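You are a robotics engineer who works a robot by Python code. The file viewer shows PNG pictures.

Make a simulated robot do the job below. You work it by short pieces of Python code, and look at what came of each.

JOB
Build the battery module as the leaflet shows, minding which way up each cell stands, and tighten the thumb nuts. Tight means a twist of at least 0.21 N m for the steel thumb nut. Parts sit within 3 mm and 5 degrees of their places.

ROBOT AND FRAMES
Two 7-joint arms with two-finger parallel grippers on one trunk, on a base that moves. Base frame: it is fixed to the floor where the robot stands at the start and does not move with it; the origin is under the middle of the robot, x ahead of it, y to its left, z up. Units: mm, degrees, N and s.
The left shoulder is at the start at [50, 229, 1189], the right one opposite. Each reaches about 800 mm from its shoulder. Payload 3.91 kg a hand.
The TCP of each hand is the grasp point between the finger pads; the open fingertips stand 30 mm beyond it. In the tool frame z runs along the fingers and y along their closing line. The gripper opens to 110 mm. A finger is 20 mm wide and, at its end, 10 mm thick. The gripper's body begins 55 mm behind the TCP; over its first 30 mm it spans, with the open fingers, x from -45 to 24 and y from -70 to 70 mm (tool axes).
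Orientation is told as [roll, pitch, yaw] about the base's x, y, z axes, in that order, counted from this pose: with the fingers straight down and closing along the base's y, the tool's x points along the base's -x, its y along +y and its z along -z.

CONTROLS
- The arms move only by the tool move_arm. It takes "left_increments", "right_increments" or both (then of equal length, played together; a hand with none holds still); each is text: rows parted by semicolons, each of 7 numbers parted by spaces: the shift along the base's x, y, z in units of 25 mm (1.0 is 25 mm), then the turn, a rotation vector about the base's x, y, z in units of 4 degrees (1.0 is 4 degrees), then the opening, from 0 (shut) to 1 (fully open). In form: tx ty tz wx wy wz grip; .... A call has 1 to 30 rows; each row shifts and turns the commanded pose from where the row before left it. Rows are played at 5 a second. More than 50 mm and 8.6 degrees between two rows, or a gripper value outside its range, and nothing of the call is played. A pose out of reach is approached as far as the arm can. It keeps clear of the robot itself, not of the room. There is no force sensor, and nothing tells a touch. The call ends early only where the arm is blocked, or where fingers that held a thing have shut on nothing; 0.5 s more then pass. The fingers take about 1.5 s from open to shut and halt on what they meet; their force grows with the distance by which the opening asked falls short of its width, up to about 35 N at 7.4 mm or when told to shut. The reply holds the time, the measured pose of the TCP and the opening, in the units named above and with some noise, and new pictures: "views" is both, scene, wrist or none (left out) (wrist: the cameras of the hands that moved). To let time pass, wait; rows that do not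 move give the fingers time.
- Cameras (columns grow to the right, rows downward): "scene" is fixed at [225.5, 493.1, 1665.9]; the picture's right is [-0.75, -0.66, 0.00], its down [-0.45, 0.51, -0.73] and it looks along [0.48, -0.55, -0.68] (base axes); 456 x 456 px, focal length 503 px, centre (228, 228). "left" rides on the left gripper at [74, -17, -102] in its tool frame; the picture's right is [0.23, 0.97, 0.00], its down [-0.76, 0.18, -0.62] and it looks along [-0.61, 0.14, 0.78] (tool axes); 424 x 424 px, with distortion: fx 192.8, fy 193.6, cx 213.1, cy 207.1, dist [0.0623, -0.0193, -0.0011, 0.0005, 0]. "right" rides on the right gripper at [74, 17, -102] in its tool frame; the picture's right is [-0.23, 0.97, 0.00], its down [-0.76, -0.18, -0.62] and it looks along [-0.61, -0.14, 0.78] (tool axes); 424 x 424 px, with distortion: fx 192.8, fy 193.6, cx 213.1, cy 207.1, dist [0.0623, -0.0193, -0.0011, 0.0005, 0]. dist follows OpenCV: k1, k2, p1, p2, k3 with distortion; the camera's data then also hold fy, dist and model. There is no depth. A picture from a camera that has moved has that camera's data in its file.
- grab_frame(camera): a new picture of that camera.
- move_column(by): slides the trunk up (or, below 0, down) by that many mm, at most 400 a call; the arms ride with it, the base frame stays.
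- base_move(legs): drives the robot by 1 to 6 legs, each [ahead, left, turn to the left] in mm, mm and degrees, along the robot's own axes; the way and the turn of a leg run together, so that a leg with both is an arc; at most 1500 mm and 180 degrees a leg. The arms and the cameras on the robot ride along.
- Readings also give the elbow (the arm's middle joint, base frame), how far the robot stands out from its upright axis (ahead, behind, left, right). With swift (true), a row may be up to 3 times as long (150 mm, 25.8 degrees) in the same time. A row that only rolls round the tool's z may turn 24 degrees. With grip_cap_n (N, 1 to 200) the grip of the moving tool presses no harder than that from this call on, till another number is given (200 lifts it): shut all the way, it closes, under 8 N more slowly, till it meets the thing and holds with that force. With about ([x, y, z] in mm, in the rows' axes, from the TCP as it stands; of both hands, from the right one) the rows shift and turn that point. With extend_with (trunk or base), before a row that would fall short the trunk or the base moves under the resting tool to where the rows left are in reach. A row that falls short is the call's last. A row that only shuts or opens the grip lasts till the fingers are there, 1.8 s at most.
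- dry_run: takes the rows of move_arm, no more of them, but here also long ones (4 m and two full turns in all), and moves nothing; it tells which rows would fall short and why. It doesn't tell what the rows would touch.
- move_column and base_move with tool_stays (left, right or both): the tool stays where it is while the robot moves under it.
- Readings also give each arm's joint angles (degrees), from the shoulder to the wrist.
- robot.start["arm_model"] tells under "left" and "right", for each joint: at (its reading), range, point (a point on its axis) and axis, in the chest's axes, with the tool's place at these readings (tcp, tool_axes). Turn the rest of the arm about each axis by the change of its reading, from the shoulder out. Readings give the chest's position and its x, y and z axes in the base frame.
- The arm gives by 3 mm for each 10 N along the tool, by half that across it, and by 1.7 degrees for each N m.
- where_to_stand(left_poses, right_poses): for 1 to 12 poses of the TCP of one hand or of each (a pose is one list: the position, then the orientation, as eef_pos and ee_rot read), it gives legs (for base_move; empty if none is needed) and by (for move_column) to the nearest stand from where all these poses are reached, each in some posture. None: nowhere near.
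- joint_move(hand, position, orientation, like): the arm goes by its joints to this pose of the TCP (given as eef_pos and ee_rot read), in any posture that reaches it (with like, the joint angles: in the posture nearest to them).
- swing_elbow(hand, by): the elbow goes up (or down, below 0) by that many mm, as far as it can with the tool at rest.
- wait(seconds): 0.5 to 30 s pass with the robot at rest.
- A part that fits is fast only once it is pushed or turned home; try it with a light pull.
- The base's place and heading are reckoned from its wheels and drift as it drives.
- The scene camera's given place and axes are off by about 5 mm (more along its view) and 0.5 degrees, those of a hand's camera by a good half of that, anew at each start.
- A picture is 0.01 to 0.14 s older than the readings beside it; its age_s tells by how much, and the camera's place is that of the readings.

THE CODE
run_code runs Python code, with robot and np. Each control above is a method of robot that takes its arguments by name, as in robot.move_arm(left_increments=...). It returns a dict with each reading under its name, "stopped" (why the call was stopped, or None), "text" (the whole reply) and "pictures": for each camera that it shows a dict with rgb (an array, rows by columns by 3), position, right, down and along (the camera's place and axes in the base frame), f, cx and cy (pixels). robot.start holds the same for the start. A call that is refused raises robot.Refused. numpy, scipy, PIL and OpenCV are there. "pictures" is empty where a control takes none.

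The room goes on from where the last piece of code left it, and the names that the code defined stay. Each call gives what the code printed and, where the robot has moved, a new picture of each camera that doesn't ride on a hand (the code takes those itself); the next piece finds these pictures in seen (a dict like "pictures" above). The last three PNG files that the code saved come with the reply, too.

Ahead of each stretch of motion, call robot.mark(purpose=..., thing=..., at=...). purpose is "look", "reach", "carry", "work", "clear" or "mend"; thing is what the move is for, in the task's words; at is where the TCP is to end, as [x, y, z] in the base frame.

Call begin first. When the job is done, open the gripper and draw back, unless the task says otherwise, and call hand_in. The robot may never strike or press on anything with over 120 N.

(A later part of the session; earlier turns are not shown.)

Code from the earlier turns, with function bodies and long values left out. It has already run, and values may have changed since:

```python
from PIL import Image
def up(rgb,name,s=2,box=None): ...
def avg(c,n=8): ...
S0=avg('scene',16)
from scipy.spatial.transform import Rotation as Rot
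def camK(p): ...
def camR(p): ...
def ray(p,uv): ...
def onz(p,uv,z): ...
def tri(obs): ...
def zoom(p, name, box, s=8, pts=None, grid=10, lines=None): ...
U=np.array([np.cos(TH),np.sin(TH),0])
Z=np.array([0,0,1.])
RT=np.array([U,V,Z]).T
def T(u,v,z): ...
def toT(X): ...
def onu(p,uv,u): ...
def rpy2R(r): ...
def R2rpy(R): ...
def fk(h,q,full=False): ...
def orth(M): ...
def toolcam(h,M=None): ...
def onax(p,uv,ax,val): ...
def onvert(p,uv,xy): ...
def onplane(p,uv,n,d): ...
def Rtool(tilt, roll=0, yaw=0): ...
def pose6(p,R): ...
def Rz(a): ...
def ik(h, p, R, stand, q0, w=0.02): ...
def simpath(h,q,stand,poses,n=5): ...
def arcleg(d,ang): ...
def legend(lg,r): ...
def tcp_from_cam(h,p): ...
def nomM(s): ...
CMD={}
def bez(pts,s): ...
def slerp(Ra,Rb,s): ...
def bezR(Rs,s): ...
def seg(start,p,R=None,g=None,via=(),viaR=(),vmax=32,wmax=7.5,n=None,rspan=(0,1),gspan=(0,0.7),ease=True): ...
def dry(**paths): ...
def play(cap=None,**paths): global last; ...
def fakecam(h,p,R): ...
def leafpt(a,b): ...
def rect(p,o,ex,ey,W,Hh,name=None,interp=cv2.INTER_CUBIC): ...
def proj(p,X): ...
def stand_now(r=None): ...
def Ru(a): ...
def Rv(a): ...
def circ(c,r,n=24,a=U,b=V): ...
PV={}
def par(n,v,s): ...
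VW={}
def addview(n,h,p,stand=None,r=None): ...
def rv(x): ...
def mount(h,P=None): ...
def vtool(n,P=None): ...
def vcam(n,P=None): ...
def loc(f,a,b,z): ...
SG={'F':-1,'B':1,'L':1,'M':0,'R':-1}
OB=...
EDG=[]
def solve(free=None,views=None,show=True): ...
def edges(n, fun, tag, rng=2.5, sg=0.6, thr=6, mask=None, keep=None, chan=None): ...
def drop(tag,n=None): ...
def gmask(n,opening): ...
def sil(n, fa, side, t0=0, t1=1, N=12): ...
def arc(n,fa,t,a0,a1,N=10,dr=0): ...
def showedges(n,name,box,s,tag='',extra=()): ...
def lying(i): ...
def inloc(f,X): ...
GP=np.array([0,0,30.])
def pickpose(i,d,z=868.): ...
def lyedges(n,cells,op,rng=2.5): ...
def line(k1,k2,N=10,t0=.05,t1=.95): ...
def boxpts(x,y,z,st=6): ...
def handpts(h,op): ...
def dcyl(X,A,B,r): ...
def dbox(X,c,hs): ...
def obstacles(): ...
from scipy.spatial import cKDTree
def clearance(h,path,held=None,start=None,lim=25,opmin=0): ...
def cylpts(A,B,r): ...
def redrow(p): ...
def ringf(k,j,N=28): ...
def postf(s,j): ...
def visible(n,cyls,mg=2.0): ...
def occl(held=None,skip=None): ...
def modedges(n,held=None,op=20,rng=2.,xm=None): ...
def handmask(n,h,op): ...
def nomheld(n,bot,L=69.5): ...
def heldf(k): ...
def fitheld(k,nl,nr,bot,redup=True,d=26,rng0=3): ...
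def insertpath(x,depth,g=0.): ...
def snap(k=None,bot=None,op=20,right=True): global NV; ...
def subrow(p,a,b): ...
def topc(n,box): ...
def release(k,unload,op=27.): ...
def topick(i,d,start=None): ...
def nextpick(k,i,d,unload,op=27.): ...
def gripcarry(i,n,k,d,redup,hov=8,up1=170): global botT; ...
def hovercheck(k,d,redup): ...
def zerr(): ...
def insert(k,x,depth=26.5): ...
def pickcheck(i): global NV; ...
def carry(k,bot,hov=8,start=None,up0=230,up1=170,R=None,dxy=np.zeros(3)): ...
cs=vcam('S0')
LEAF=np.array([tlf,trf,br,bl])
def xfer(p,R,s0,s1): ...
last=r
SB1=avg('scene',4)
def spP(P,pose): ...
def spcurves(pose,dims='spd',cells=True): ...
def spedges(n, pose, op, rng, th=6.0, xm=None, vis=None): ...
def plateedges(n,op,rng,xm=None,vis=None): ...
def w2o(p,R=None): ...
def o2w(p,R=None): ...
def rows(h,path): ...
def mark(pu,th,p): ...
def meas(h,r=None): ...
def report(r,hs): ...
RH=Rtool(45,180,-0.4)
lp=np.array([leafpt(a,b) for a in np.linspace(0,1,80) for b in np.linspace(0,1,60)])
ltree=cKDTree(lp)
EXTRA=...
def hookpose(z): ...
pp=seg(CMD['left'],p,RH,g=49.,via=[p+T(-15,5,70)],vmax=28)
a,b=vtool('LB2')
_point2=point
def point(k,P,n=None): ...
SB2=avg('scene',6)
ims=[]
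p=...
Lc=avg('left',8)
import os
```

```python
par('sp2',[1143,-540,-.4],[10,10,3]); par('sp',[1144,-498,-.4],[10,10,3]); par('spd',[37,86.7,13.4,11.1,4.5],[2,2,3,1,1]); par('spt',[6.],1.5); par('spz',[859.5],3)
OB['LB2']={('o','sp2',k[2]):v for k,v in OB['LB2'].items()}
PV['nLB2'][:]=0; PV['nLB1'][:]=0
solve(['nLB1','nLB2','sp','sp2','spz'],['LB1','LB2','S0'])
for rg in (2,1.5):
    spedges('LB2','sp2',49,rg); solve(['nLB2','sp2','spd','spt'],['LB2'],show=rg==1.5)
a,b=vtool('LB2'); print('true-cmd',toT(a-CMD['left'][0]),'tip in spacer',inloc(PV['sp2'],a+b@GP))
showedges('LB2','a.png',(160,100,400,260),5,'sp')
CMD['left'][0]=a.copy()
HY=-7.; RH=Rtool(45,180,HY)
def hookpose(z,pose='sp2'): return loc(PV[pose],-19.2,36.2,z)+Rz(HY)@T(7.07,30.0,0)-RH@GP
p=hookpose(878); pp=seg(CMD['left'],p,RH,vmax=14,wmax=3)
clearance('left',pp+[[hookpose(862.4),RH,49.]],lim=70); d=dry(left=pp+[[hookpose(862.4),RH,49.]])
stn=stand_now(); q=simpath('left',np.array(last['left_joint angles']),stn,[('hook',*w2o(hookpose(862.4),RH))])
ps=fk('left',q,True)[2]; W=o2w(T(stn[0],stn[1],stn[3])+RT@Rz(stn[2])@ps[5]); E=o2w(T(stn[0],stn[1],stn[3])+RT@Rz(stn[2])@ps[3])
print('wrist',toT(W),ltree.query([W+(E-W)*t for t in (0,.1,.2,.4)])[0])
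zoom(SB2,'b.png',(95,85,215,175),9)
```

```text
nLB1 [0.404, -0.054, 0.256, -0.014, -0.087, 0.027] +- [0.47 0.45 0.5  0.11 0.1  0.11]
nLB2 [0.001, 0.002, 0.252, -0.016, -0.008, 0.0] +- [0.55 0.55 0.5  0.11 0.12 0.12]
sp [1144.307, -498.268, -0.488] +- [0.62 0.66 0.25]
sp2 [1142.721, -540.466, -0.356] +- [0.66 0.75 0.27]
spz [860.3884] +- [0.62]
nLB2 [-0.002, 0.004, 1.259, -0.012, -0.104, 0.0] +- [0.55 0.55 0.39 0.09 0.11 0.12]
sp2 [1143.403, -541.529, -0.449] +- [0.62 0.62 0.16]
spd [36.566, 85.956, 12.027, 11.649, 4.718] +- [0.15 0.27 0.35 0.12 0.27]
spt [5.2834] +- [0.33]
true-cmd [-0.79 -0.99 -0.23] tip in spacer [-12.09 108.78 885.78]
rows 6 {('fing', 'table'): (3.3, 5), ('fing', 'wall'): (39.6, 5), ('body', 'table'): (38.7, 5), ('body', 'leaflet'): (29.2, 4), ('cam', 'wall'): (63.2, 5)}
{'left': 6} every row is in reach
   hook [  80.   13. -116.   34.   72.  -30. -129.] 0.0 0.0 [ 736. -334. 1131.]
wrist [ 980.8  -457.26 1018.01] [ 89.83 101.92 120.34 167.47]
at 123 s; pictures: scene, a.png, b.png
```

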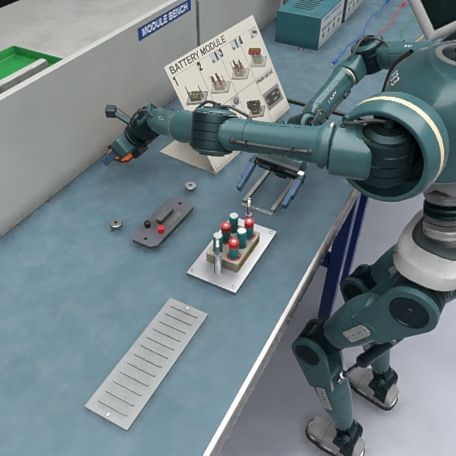

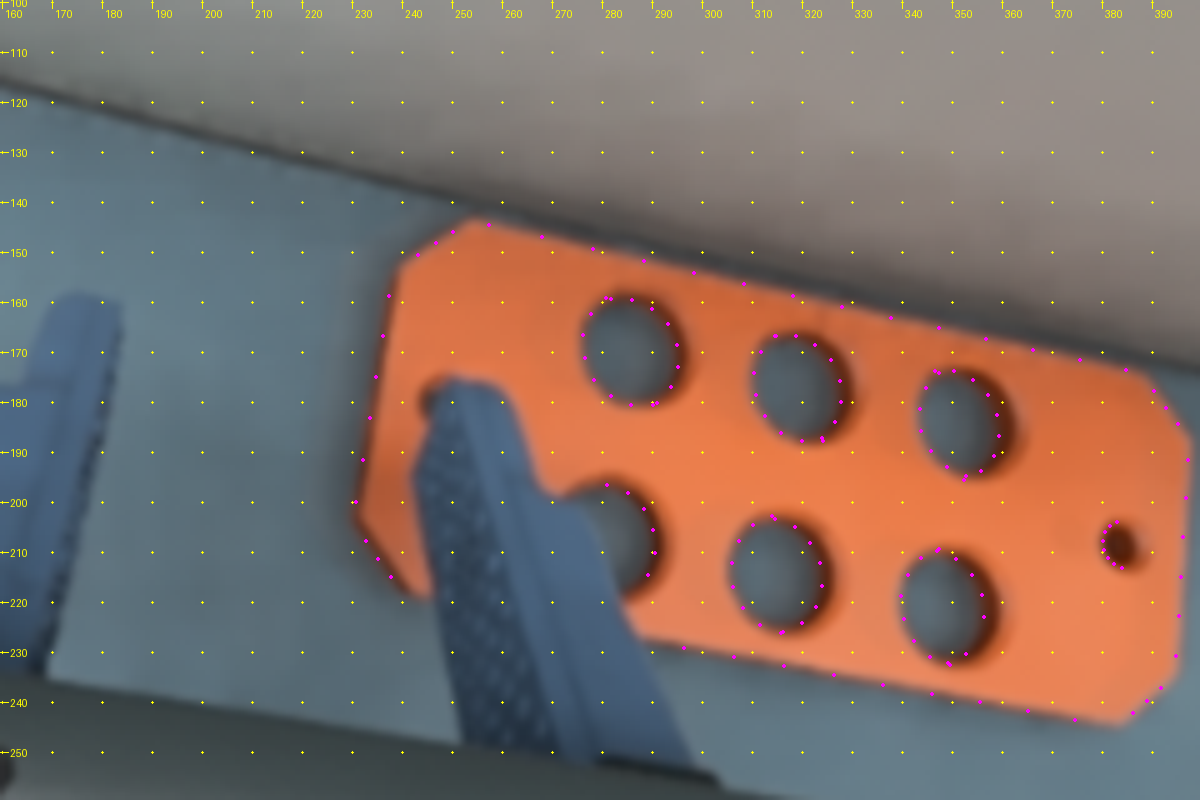

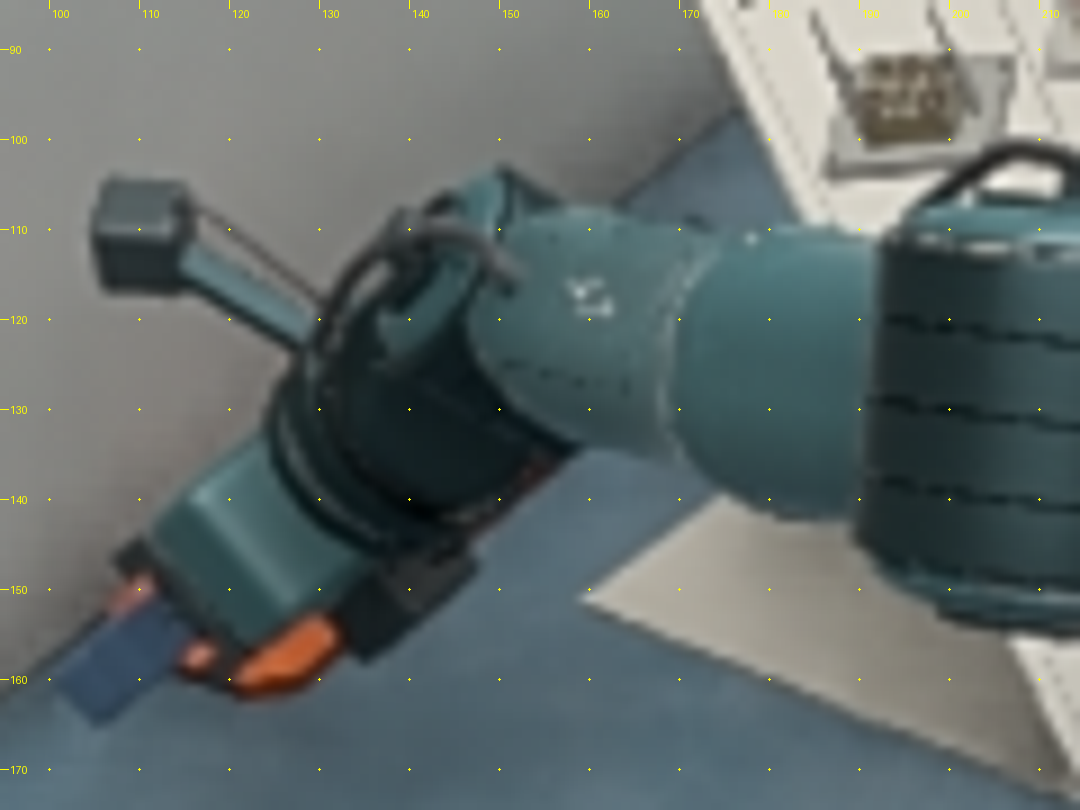

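```python
mark('reach','spacer',p); play(left=pp)
def spview(n,pose,op,init):
    addview(n,'left',avg('left',20),'stB',last); par(pose,init,[10,10,5])
    for rg in (5,2.5,1.5):
        spedges(n,pose,op,rg); solve(['n'+n,pose],[n],show=False)
    a,b=vtool(n); print(pose,PV[pose],'N',sum(len(e[2]) for e in EDG if e[0]==n),'true-cmd',toT(a-CMD['left'][0]),'tip in spacer',inloc(PV[pose],a+b@GP),PV['n'+n]); return a,b
a,b=spview('LB3','sp3',49,PV['sp2'])
print('right finger corner in spacer',inloc(PV['sp3'],a+b@[-10,30,30]))
showedges('LB3','a.png',(130,100,400,260),4.5,'sp')
```

```text
left t 124.9 uvz [1116.2  -471.75  898.4 ] err [ 2.1   1.93 -0.81] rot err [0.02 0.2  0.21] open 48.9 q [82.3, 14.1, -115.0, 36.8, 71.4, -31.4, -129.1] elbow [ 738. -327. 1141.] chest 1189.7
sp3 [1143.36 -549.21   -0.75] N 154 true-cmd [1.05 2.59 0.69] tip in spacer [ -8.15  75.51 878.68] [-0.01  0.02  1.35 -0.01 -0.1   0.  ]
right finger corner in spacer [-18.33  46.42 871.62]
at 125 s; pictures: scene, a.png
```

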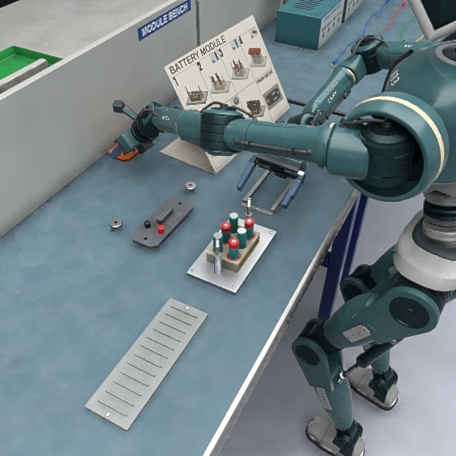

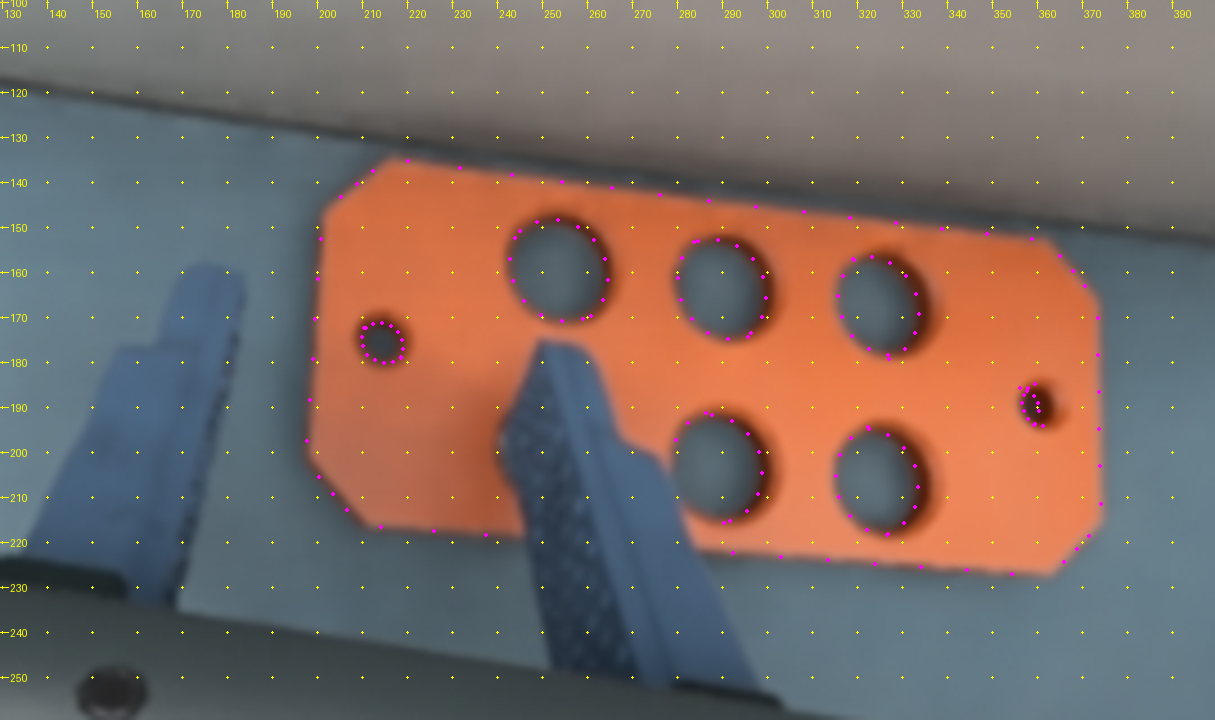

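```python
PV['spz'][0]=858.8
last=robot.wait(seconds=0.5); report(last,['left'])
a,b=spview('LB4','sp4',49,PV['sp3'])
print('right finger corner in spacer',inloc(PV['sp4'],a+b@[-10,30,30]))
print(np.abs(VW['LB4']['p']['rgb']-VW['LB3']['p']['rgb'])[130:230,190:380].mean())
```

```text
left t 125.4 uvz [1116.16 -471.94  898.2 ] err [ 2.05  1.74 -1.01] rot err [0.02 0.2  0.21] open 48.9 q [82.3, 14.1, -115.0, 36.8, 71.4, -31.4, -129.0] elbow [ 738. -327. 1141.] chest 1189.7
sp4 [1143.01 -549.3    -0.79] N 151 true-cmd [ 1.    2.36 -0.59] tip in spacer [ -7.91  75.39 877.38] [ 0.    0.    0.26  0.07 -0.05  0.  ]
right finger corner in spacer [-18.1   46.31 870.28]
2.223419298245614
at 125 s; pictures: scene
```

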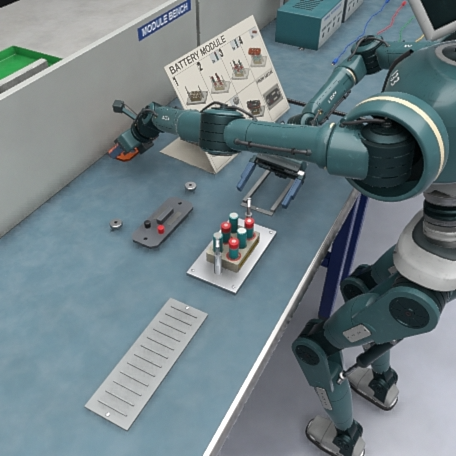

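```python
CMD['left'][0]=a.copy()
p=hookpose(862.2,'sp4')
pp=[[p+T(.5,4,13),RH,49.],[p+Z*10,RH,49.],[p+Z*6,RH,49.],[p+Z*2.5,RH,49.],[p,RH,49.]]
clearance('left',pp,lim=50)
if 'every row' in dry(left=pp)['text']:
    mark('reach','spacer',p); play(left=pp)
    a,b=spview('LB5','sp5',49,PV['sp4'])
    print('right finger corner in spacer',inloc(PV['sp5'],a+b@[-10,30,30]))
    showedges('LB5','a.png',(130,100,400,260),4.5,'sp')
```

```text
rows 5 {('fing', 'table'): (3.1, 4), ('fing', 'wall'): (38.9, 0), ('body', 'leaflet'): (21.7, 1), ('body', 'table'): (38.5, 4)}
{'left': 5} every row is in reach
left t 126.6 uvz [1112.28 -482.94  884.  ] err [-1.65 -1.61  0.59] rot err [0.02 0.2  0.21] open 48.9 q [80.1, 11.6, -114.5, 33.3, 71.0, -30.6, -129.2] elbow [ 737. -340. 1128.] chest 1189.7
sp5 [1142.13 -549.96   -0.74] N 157 true-cmd [-1.83 -1.05  1.  ] tip in spacer [ -9.83  64.99 863.16] [ 0.    0.    0.27  0.1  -0.04  0.  ]
right finger corner in spacer [-20.04  35.92 856.04]
at 127 s; pictures: scene, a.png
```

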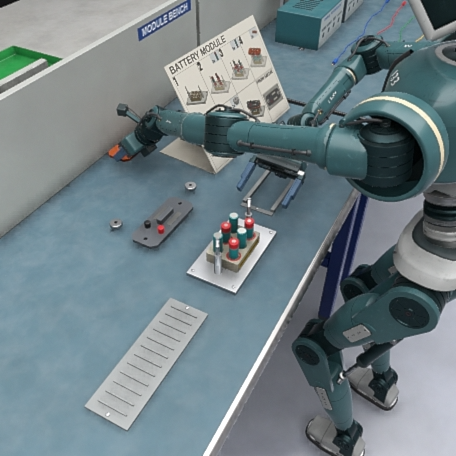

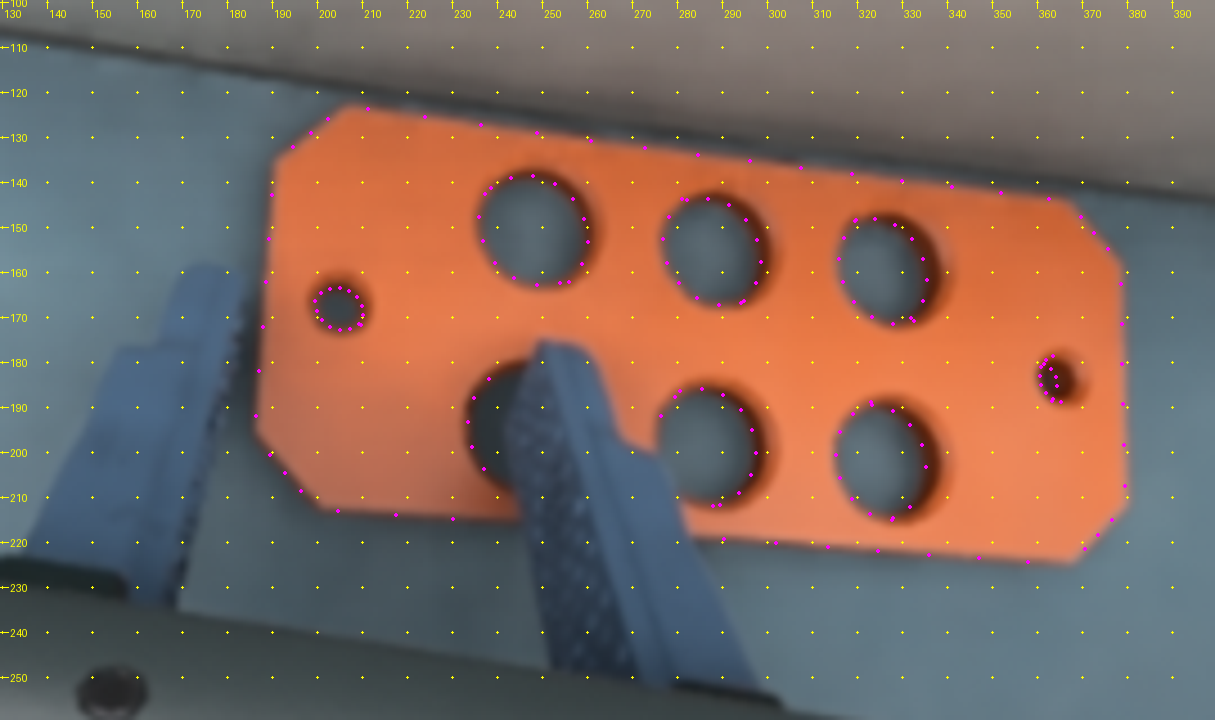

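```python
p=CMD['left'][0]+T(.5,1,-.9)
mark('reach','spacer',p); play(left=[[p,RH,49.],[p,RH,0.]],cap=14)
a,b=spview('LB6','sp6',last['left_opening'],PV['sp5']+[-4,0,-3])
showedges('LB6','a.png',(130,100,400,260),4.5,'sp')
e=p+T(-138,122,0); RD=Rtool(45,180,-2)
pd=seg(CMD['left'],e,RD,via=[p+T(-10,80,0),p+T(-20,128,0)],vmax=16)
clearance('left',pd,opmin=40,lim=30); dry(left=pd)
print([toT(x[0]+x[1]@RH.T@(loc(PV['sp6'],-37,-86,0)-p))[:2] for x in pd[:10]])
```

```text
left t 127.9 uvz [1114.56 -482.46  882.4 ] err [ 0.12 -2.12 -0.11] rot err [-0.15 -0.08  0.27] open 37.4 q [79.8, 11.3, -114.2, 32.3, 71.4, -30.3, -129.9] elbow [ 734. -344. 1126.] chest 1189.0
sp6 [1141.71 -551.75   -4.25] N 150 true-cmd [-0.38 -1.61  1.31] tip in spacer [-11.52  66.64 862.66] [-0.01  0.    0.17  0.13 -0.05 -0.  ]
rows 15 {('fing', 'table'): (2.2, 0), ('body', 'leaflet'): (26.5, 0), ('body', 'lid'): (1.6, 14), ('body', 'nutR'): (21.5, 14)}
{'left': 15} every row is in reach
[array([1097.9 , -627.16]), array([1096.69, -611.96]), array([1095.07, -596.84]), array([1092.71, -581.87]), array([1089.13, -567.27]), array([1083.71, -553.42]), array([1075.89, -541.04]), array([1065.53, -530.95]), array([1053.19, -523.52]), array([1039.63, -518.51])]
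at 128 s; pictures: scene, a.png
```

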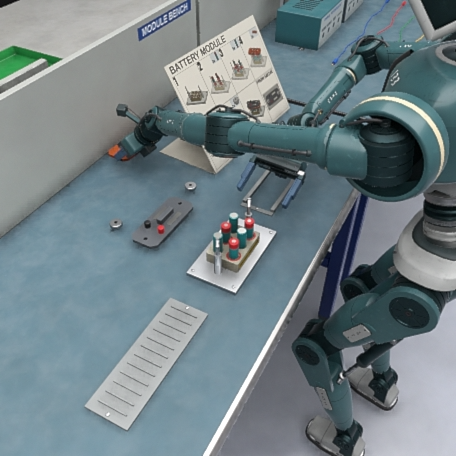

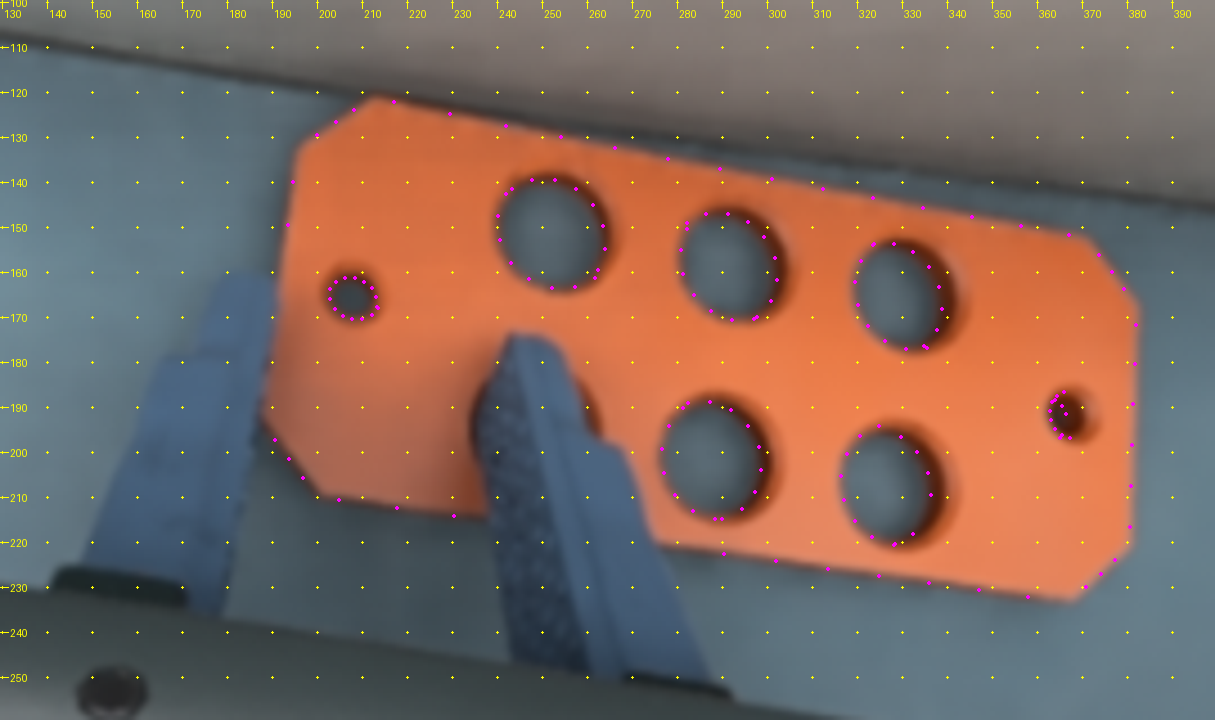

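```python
zoom(vcam('RB1'),'a.png',(295,0,424,140),8); zoom(vcam('L20'),'b.png',(270,120,424,250),8)
```

```text
at 128 s; pictures: a.png, b.png
```

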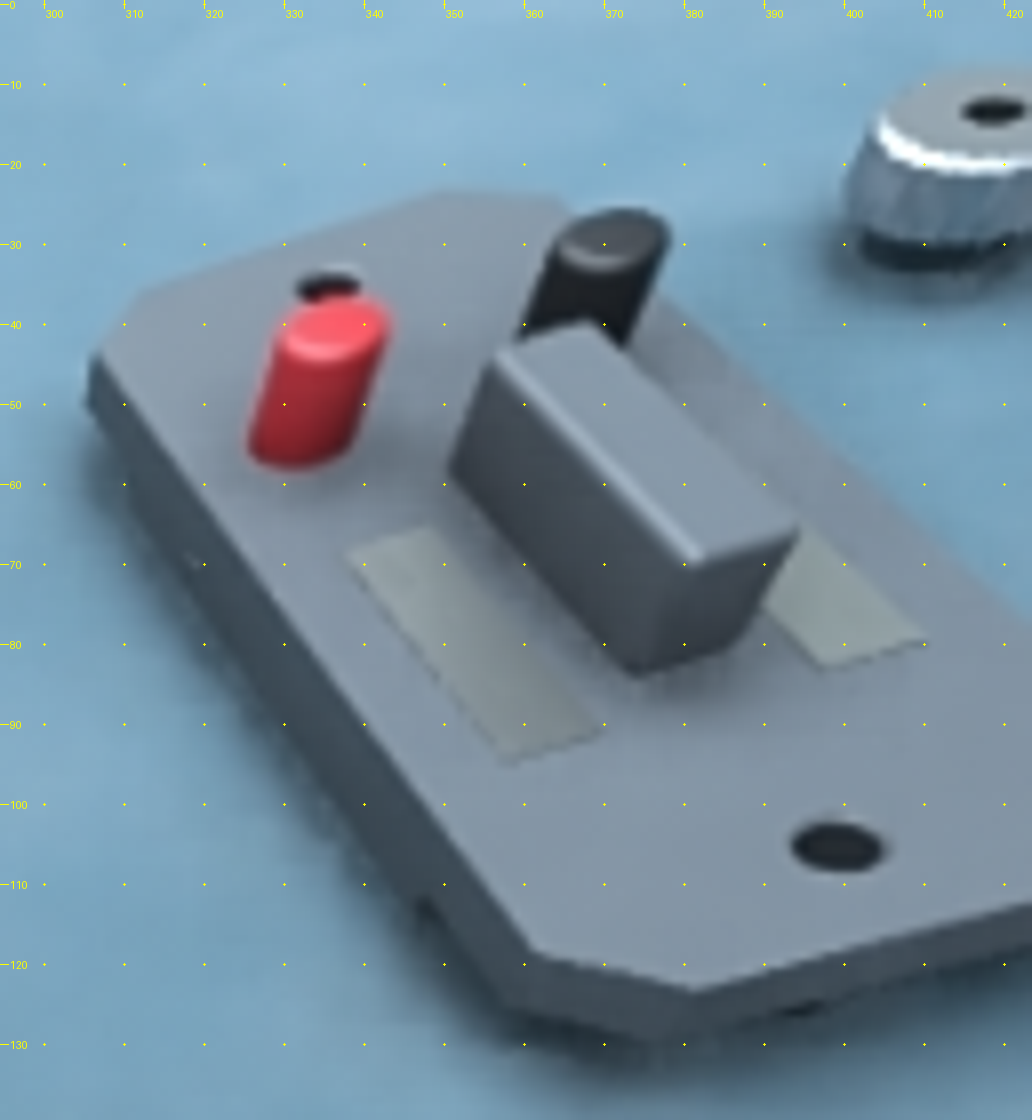

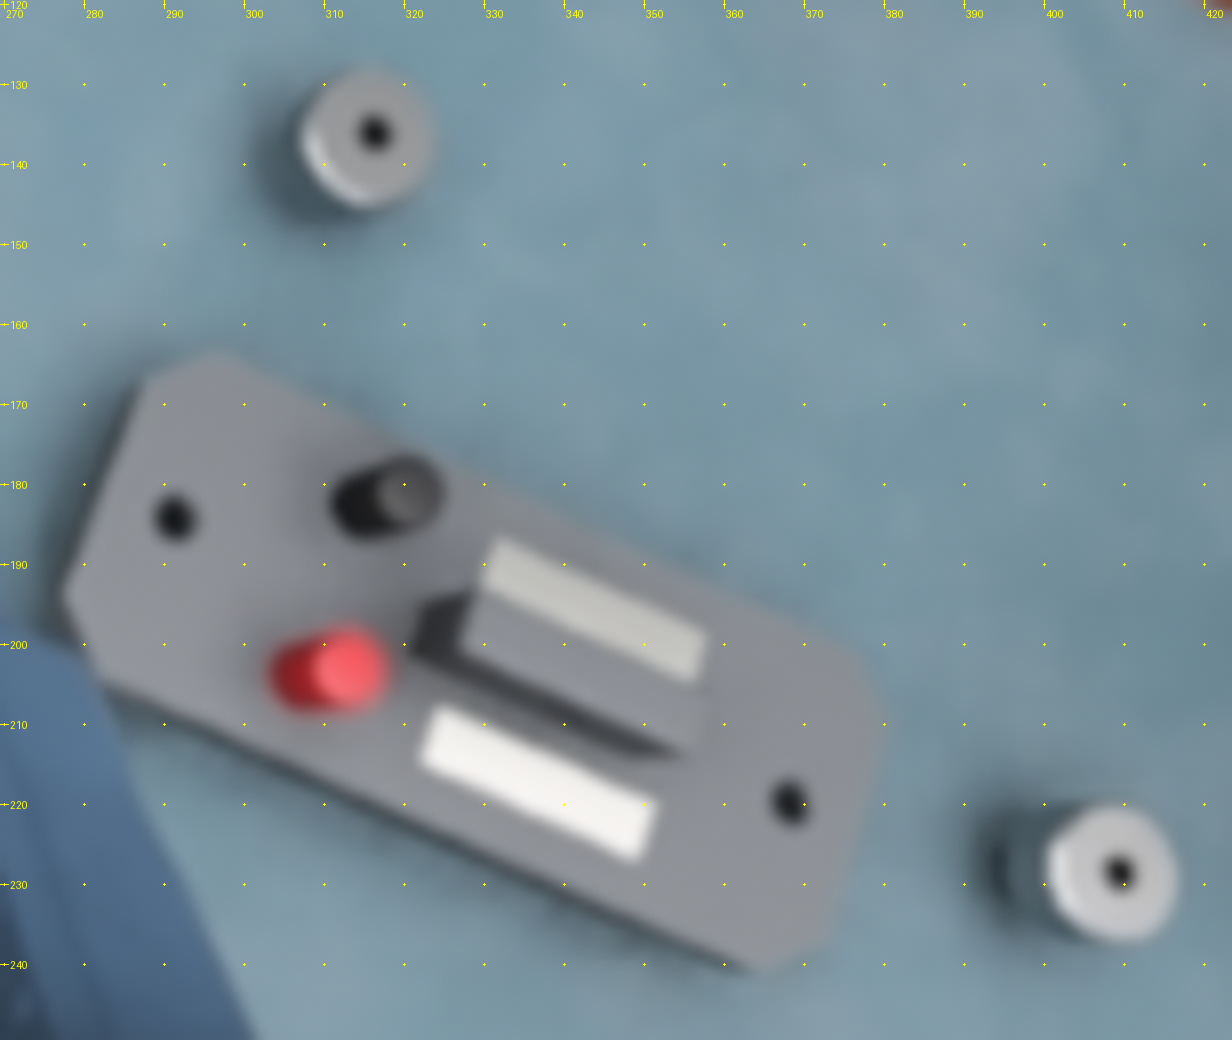

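```python
cR,cL=vcam('RB1'),vcam('L20'); TP={}
for k,a_,b_ in [('lidL',(335.5,35.7),(291.3,184.2)),('lidR',(399.3,105.2),(368.2,219.8)),('red',(336.3,40.4),(313.3,202.9)),('black',(371,29.3),(320.7,181.3)),('hFL',(356,43.8),(326.6,201)),('hFR',(381.8,70),(355,214)),('nutL',(418.8,13.3),(316.3,136.1))]:
    X,e_=tri([(cR,a_),(cL,b_)]); TP[k]=X; print(k,toT(X),np.round(e_,2))
zh=TP['hFR'][2]; print('handle BR',toT(onz(cR,(394.3,65.8),zh)),'base',onvert(cR,(374,84.3),TP['hFR'][:2]))
c_=onz(cR,(381.5,123.2),TP['lidR'][2]); print('corner',toT(c_),onvert(cR,(377,130),c_[:2]))
print('nutR',toT(onz(cL,(409.4,228.5),TP['nutL'][2])),toT(onz(cL,(409.4,237.3),TP['nutL'][2])),toT(onz(cL,(408.5,220.2),TP['nutL'][2])))
EXTRA['lid']=lambda X:np.min([dbox(X,[881,-297,861],[40,88,8]),dbox(X,[880.5,-308,870],[9,29,zh-870]),dcyl(X,TP['red']-Z*20,TP['red'],8),dcyl(X,TP['black']-Z*20,TP['black'],8)],0)
clearance('left',pd,opmin=40,lim=30)
```

```text
lidL [ 882.33 -224.75  867.55] [0.17 0.17]
lidR [ 878.3  -369.15  867.83] [0.39 0.39]
red [ 862.43 -260.35  882.46] [0.26 0.26]
black [ 899.85 -261.51  882.22] [0.75 0.75]
hFL [ 874.   -279.86  883.18] [0.93 0.93]
hFR [ 873.51 -331.9   882.16] [1.33 1.33]
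nutL [ 975.2  -237.83  869.1 ] [0.49 0.49]
handle BR [ 887.28 -330.95  882.16] base [ 928.   -116.    868.87]
corner [ 854.69 -384.34  867.83] [ 921.52 -171.08  859.67]
nutR [ 891.72 -443.35  869.1 ] [ 877.49 -447.13  869.1 ] [ 904.61 -438.1   869.1 ]
rows 15 {('fing', 'table'): (2.2, 0), ('body', 'leaflet'): (26.5, 0), ('body', 'lid'): (17.2, 14), ('body', 'nutR'): (21.5, 14)}
at 128 s; pictures: none, as the robot has not moved
```

```python
mark('work','spacer',pd[-1][0]); play(left=pd)
a6,b6=vtool('LB6'); a,b=meas('left'); c_=toT(a+b@b6.T@(loc(PV['sp6'],0,0,859)-a6))
a,b=spview('LB7','sp7',last['left_opening'],[c_[0],c_[1],PV['sp6'][2]+5])
showedges('LB7','a.png',(0,60,424,280),3,'sp')
```

```text
left t 131.4 uvz [1059.5  -368.16  883.5 ] err [83.07 -9.83  0.99] rot err [ 0.13 -0.21 -1.45] open 0.1 q [88.0, 36.1, -121.8, 68.7, 47.1, -32.6, -101.5] elbow [ 719. -209. 1170.] chest 1190.7
STOPPED stopped in row 10 (left hand): the held thing left the tool; the commanded pose is now the measured one
sp7 [1090.38 -437.92   -3.43] N 23 true-cmd [ 82.42 -10.56   0.77] tip in spacer [-14.33  67.04 862.12] [ 0.    0.01 -0.56  0.05  0.06  0.  ]
at 131 s; pictures: scene, a.png
```

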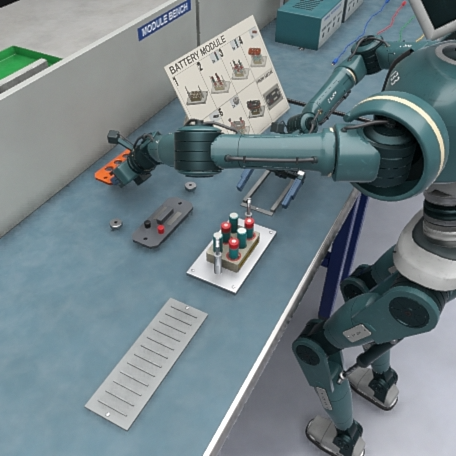

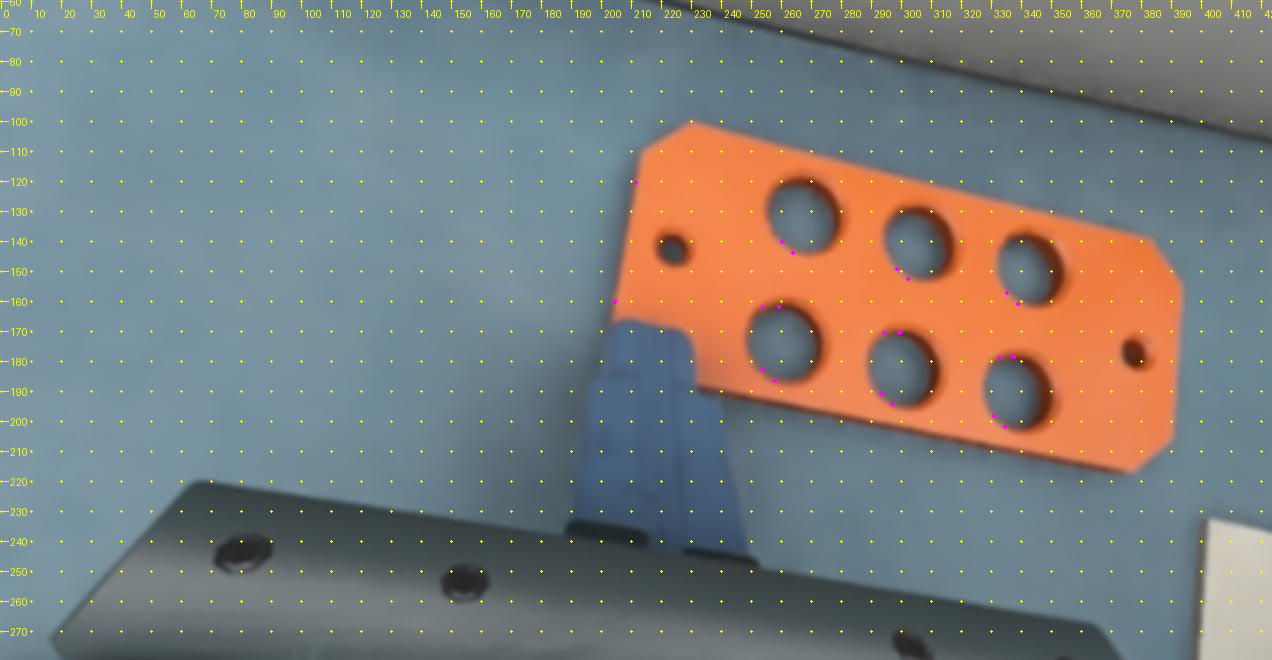

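```python
drop('sp','LB7'); PV['nLB7'][:]=0; c=vcam('LB7')
hl,hr=onz(c,(223.8,142.6),858),onz(c,(377.7,177.2),858); d_=toT(hl-hr); init=[*toT((hl+hr)/2)[:2],np.degrees(np.arctan2(-d_[0],d_[1]))]; print(init,np.linalg.norm(d_))
par('sp7',init,[10,10,5])
for rg in (3,1.5): spedges('LB7','sp7',0,rg); solve(['nLB7','sp7'],['LB7'],show=rg<2)
a,b=vtool('LB7'); CMD['left']=[a.copy(),b.copy(),0.]; print('corner in spacer',inloc(PV['sp7'],a+b@[-10,0,30]),last['text'])
HY=PV['sp7'][2]; RH=Rtool(45,180,HY)
def hookpose(z,pose='sp7'): return loc(PV[pose],-19.2+7.07+1,0,z)-RH@GP
p=hookpose(873); pp=seg(CMD['left'],p,RH,g=61.5,via=[a+T(-4,0,32),p+Z*18],vmax=13,gspan=(0.05,.5))
clearance('left',pp,lim=50)
if 'every row' in dry(left=pp)['text']:
    mark('mend','spacer',p); play(left=pp,cap=200)
    a,b=spview('LB8','sp8',61.5,PV['sp7'])
    print('corners in spacer',[inloc(PV['sp8'],a+b@[-10,s*36.2,30]) for s in (-1,1)])
    showedges('LB8','a.png',(60,80,380,260),4,'sp')
```

```text
[np.float64(1108.1614158530138), np.float64(-447.5283443391923), np.float64(-3.5355580496916383)] 144.56630268205683
nLB7 [-0.002, 0.001, 0.966, 0.082, -0.092, 0.0] +- [0.55 0.55 0.27 0.09 0.1  0.12]
sp7 [1108.758, -448.071, -3.701] +- [0.59 0.57 0.15]
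corner in spacer [-40.63  75.91 856.6 ] t: 131.4
left_eef_pos: [1119.8, -113.6, 883.5]
left_ee_rot: [-0.2, 45.2, -170.1]
left_opening: 0.1
left_joint angles: [88.0, 36.1, -121.8, 68.7, 47.1, -32.6, -101.5]
left_elbow: [748.2, -33.0, 1170.1]
right_eef_pos: [777.2, -283.3, 928.7]
right_ee_rot: [0.4, 66.1, -80.6]
right_opening: 109.9
right_joint angles: [72.5, 18.8, -105.7, 103.7, -74.3, 10.3, -40.2]
right_elbow: [795.7, -740.5, 1094.3]
left joints allow a turn about the tool's z of: [90.0, -350.0]
trunk travel left (down, up): [-410.0, 93.0]
robot x, y, heading: [451.6, -442.4, 1.8]
stands out: [706.0, 295.0, 470.0, 370.0]
chest position: [452.1, -439.9, 1190.7]
chest axes: [[0.9996, 0.0298, 0.0], [-0.0298, 0.9996, 0.0001], [0.0, -0.0001, 1.0]]
stopped in row 10 (left hand): the held thing left the tool; the commanded pose is now the measured one
rows 9 {('fing', 'table'): (7.5, 0), ('body', 'table'): (42.3, 0), ('body', 'leaflet'): (45.3, 8)}
{'left': 9} every row is in reach
left t 133.7 uvz [1076.   -447.29  894.5 ] err [-0.48 -1.31  0.29] rot err [ 0.06 -0.2   0.18] open 61.7 q [86.5, 24.0, -119.1, 58.6, 53.4, -36.2, -104.8] elbow [ 737. -276. 1164.] chest 1190.8
sp8 [1107.77 -447.33   -3.71] N 144 true-cmd [-0.76 -0.62  0.1 ] tip in spacer [-10.75  -1.28 873.16] [ 0.   -0.   -0.63  0.03  0.   -0.  ]
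corners in spacer [array([-17.88,  34.92, 866.13]), array([-17.73, -37.48, 866.01])]
at 134 s; pictures: scene, a.png
```

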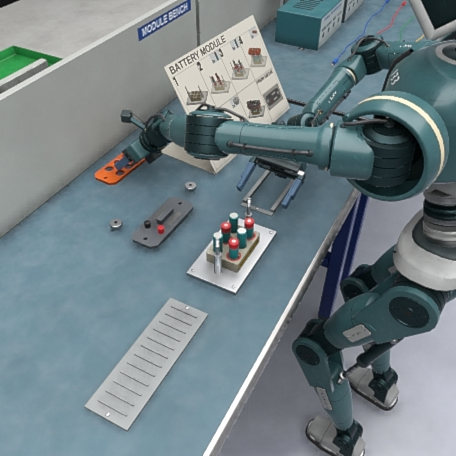

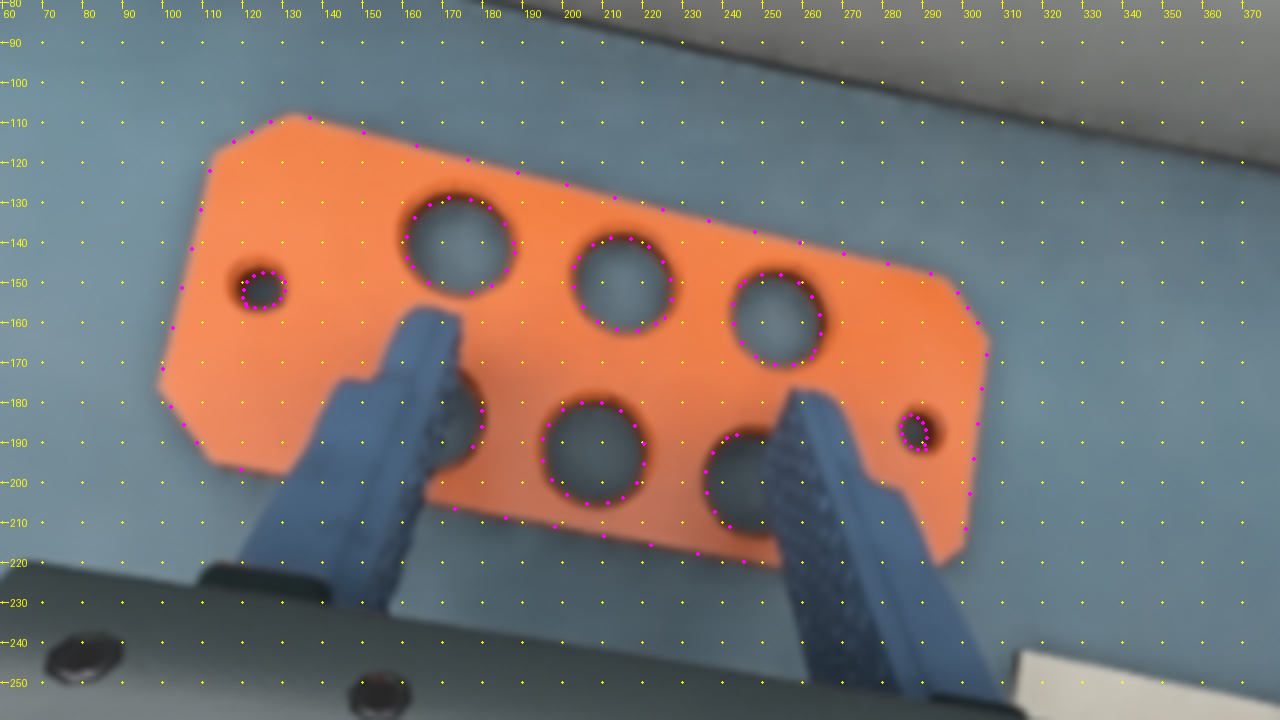

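```python
CMD['left'][0]=a.copy()
p=hookpose(861.0,'sp8'); mark('mend','spacer',p); play(left=[[p+Z*7,RH,61.5],[p+Z*2.5,RH,61.5],[p,RH,61.5]])
a,b=spview('LB9','sp9',61.5,PV['sp8'])
cz=[inloc(PV['sp9'],a+b@[-10,s*36.2,30]) for s in (-1,1)]; print('corners in spacer',cz)
if cz[0][2]<855.3:
    e=p+T(-113,30,0); RD=Rtool(45,180,-1)
    pd=seg(CMD['left'],e,RD,via=[p+T(-40,24,0)],vmax=12); clearance('left',pd,lim=40)
    mark('work','spacer',e); play(left=pd)
    a,b=spview('LB10','sp10',61.5,PV['sp9']+[-107.5,28,2.5])
    showedges('LB10','a.png',(0,60,424,280),3,'sp')
```

```text
left t 134.7 uvz [1076.97 -444.54  882.3 ] err [1.47 0.7  0.09] rot err [-0.19  0.31 -0.1 ] open 61.7 q [85.0, 23.5, -119.0, 56.7, 53.6, -34.9, -105.3] elbow [ 735. -278. 1158.] chest 1190.8
sp9 [1108.06 -447.56   -3.74] N 146 true-cmd [0.95 0.28 0.03] tip in spacer [-10.58   0.49 860.95] [-0.    0.   -0.14  0.08 -0.03  0.  ]
corners in spacer [array([-17.7 ,  36.66, 853.79]), array([-17.65, -35.74, 854.01])]
rows 11 {('fing', 'table'): (1.9, 0), ('body', 'table'): (37.3, 10), ('body', 'lid'): (9.4, 10), ('body', 'nutR'): (20.3, 10), ('fing', 'lid'): (29.1, 10), ('fing', 'nutR'): (39.1, 10)}
left t 137.1 uvz [ 964.37 -416.2   884.1 ] err [ 1.87 -0.96  1.89] rot err [ 0.13 -0.5  -0.35] open 61.7 q [87.9, 40.0, -120.0, 93.6, 30.5, -52.2, -81.2] elbow [ 713. -190. 1169.] chest 1193.0
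sp10 [1005.15 -419.87   -2.54] N 150 true-cmd [ 1.36 -0.67  1.71] tip in spacer [-20.02   2.64 862.92] [-0.01 -0.   -0.37  0.05 -0.04  0.  ]
at 137 s; pictures: scene, a.png
```

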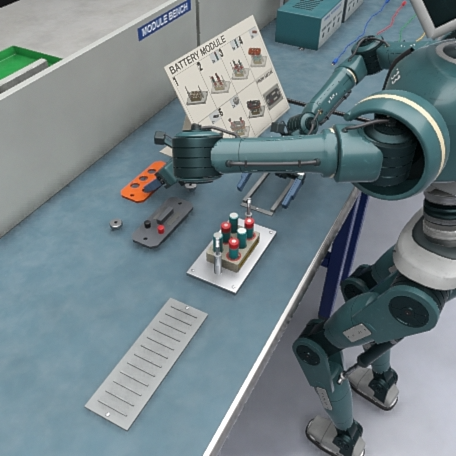

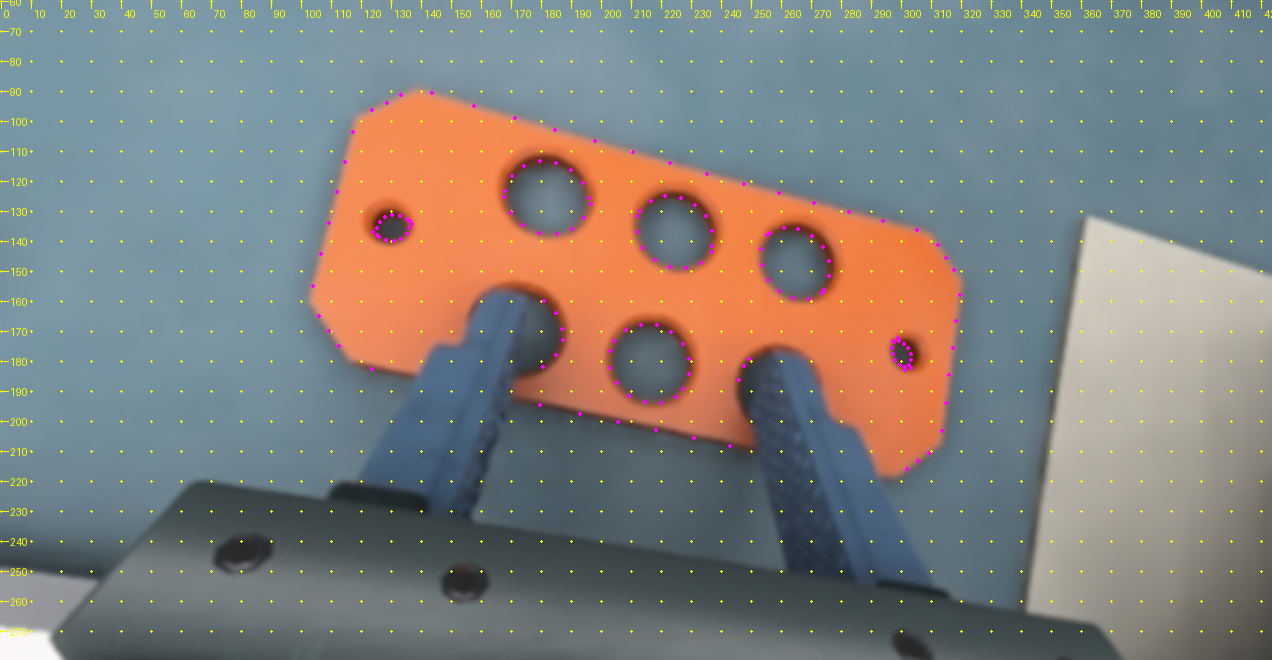

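```python
CMD['left'][0]=CMD['left'][0]+T(.7,-.3,.7)
def Rvert(yaw,roll=90): return Rtool(0,roll,yaw)
RG=Rvert(PV['sp10'][2]); p=loc(PV['sp10'],0,0,872)-RG@GP; s0=CMD['left'][0]
pp=seg(CMD['left'],p,RG,g=88.,via=[s0+T(6,0,60),p+Z*30],rspan=(.12,.95),gspan=(.15,.6),wmax=8.3,vmax=14)
EXTRA['spacer']=lambda X:dbox(X,[1005,-420,856],[38,87,3])
clearance('left',pp,lim=40); print([round(float((x[0]+x[1]@GP)[2])) for x in pp])
if 'every row' in dry(left=pp)['text']:
    mark('reach','spacer',p); play(left=pp)
    a,b=spview('LB11','sp11',88,PV['sp10'])
    showedges('LB11','a.png',(60,20,380,270),3.5,'sp')
```

```text
rows 15 {('fing', 'table'): (5.9, 0), ('fing', 'lid'): (32.7, 0), ('fing', 'spacer'): (-1.1, 0), ('body', 'lid'): (13.2, 0), ('body', 'nutR'): (24.3, 0), ('body', 'leaflet'): (30.2, 6)}
[868, 881, 888, 893, 896, 899, 899, 899, 897, 895, 892, 887, 883, 877, 872]
{'left': 15} every row is in reach
left t 140.5 uvz [1005.74 -420.36  900.8 ] err [ 0.59 -0.49 -1.2 ] rot err [-0.2   0.11 -0.15] open 87.8 q [82.5, 18.9, -96.3, 35.3, 93.2, -79.1, -64.4] elbow [ 741. -306. 1148.] chest 1188.9
sp11 [1004.4  -420.13   -2.62] N 170 true-cmd [ 0.6  -0.28 -0.46] tip in spacer [  1.32   0.02 871.54] [ 0.    0.    0.25  0.17 -0.01  0.  ]
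at 141 s; pictures: scene, a.png
```

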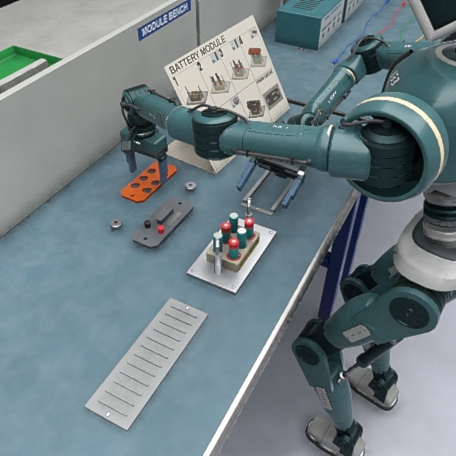

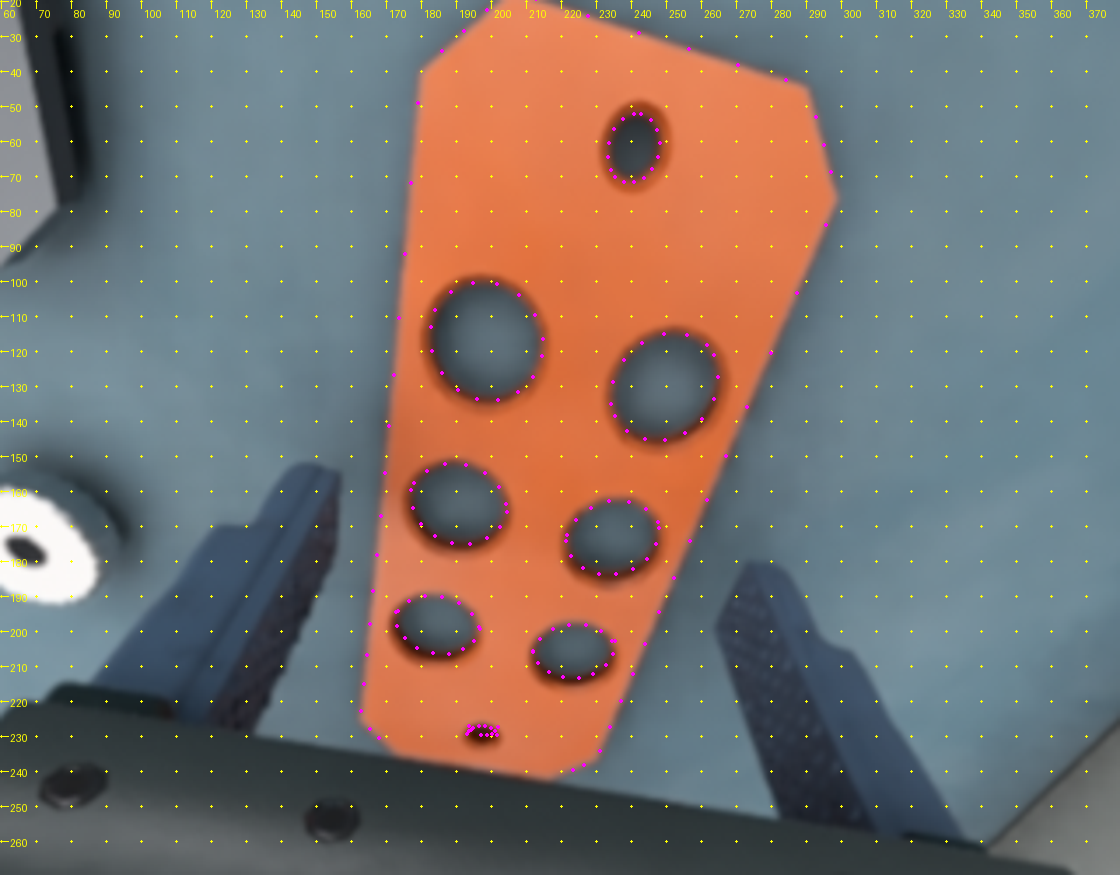

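```python
CMD['left'][0]=a.copy()
p=loc(PV['sp11'],0,0,853.7)-RG@GP
mark('reach','spacer',p); play(left=[[p+Z*11,RG,88.],[p+Z*4,RG,88.],[p,RG,88.],[p,RG,0.]])
a,b=spview('LB12','sp12',last['left_opening'],PV['sp11'])
showedges('LB12','a.png',(60,0,380,270),3.5,'sp')
```

```text
left t 142.5 uvz [1003.65 -420.07  884.5 ] err [-0.75  0.07  0.8 ] rot err [-0.2   0.01 -0.25] open 71.7 q [80.6, 18.1, -96.0, 33.7, 92.6, -77.6, -65.2] elbow [ 739. -308. 1138.] chest 1188.8
sp12 [1004.08 -420.53   -2.62] N 141 true-cmd [-0.5  -0.43  0.41] tip in spacer [ -0.15  -0.06 854.11] [ 0.    0.   -0.74  0.15  0.02 -0.  ]
at 143 s; pictures: scene, a.png
```

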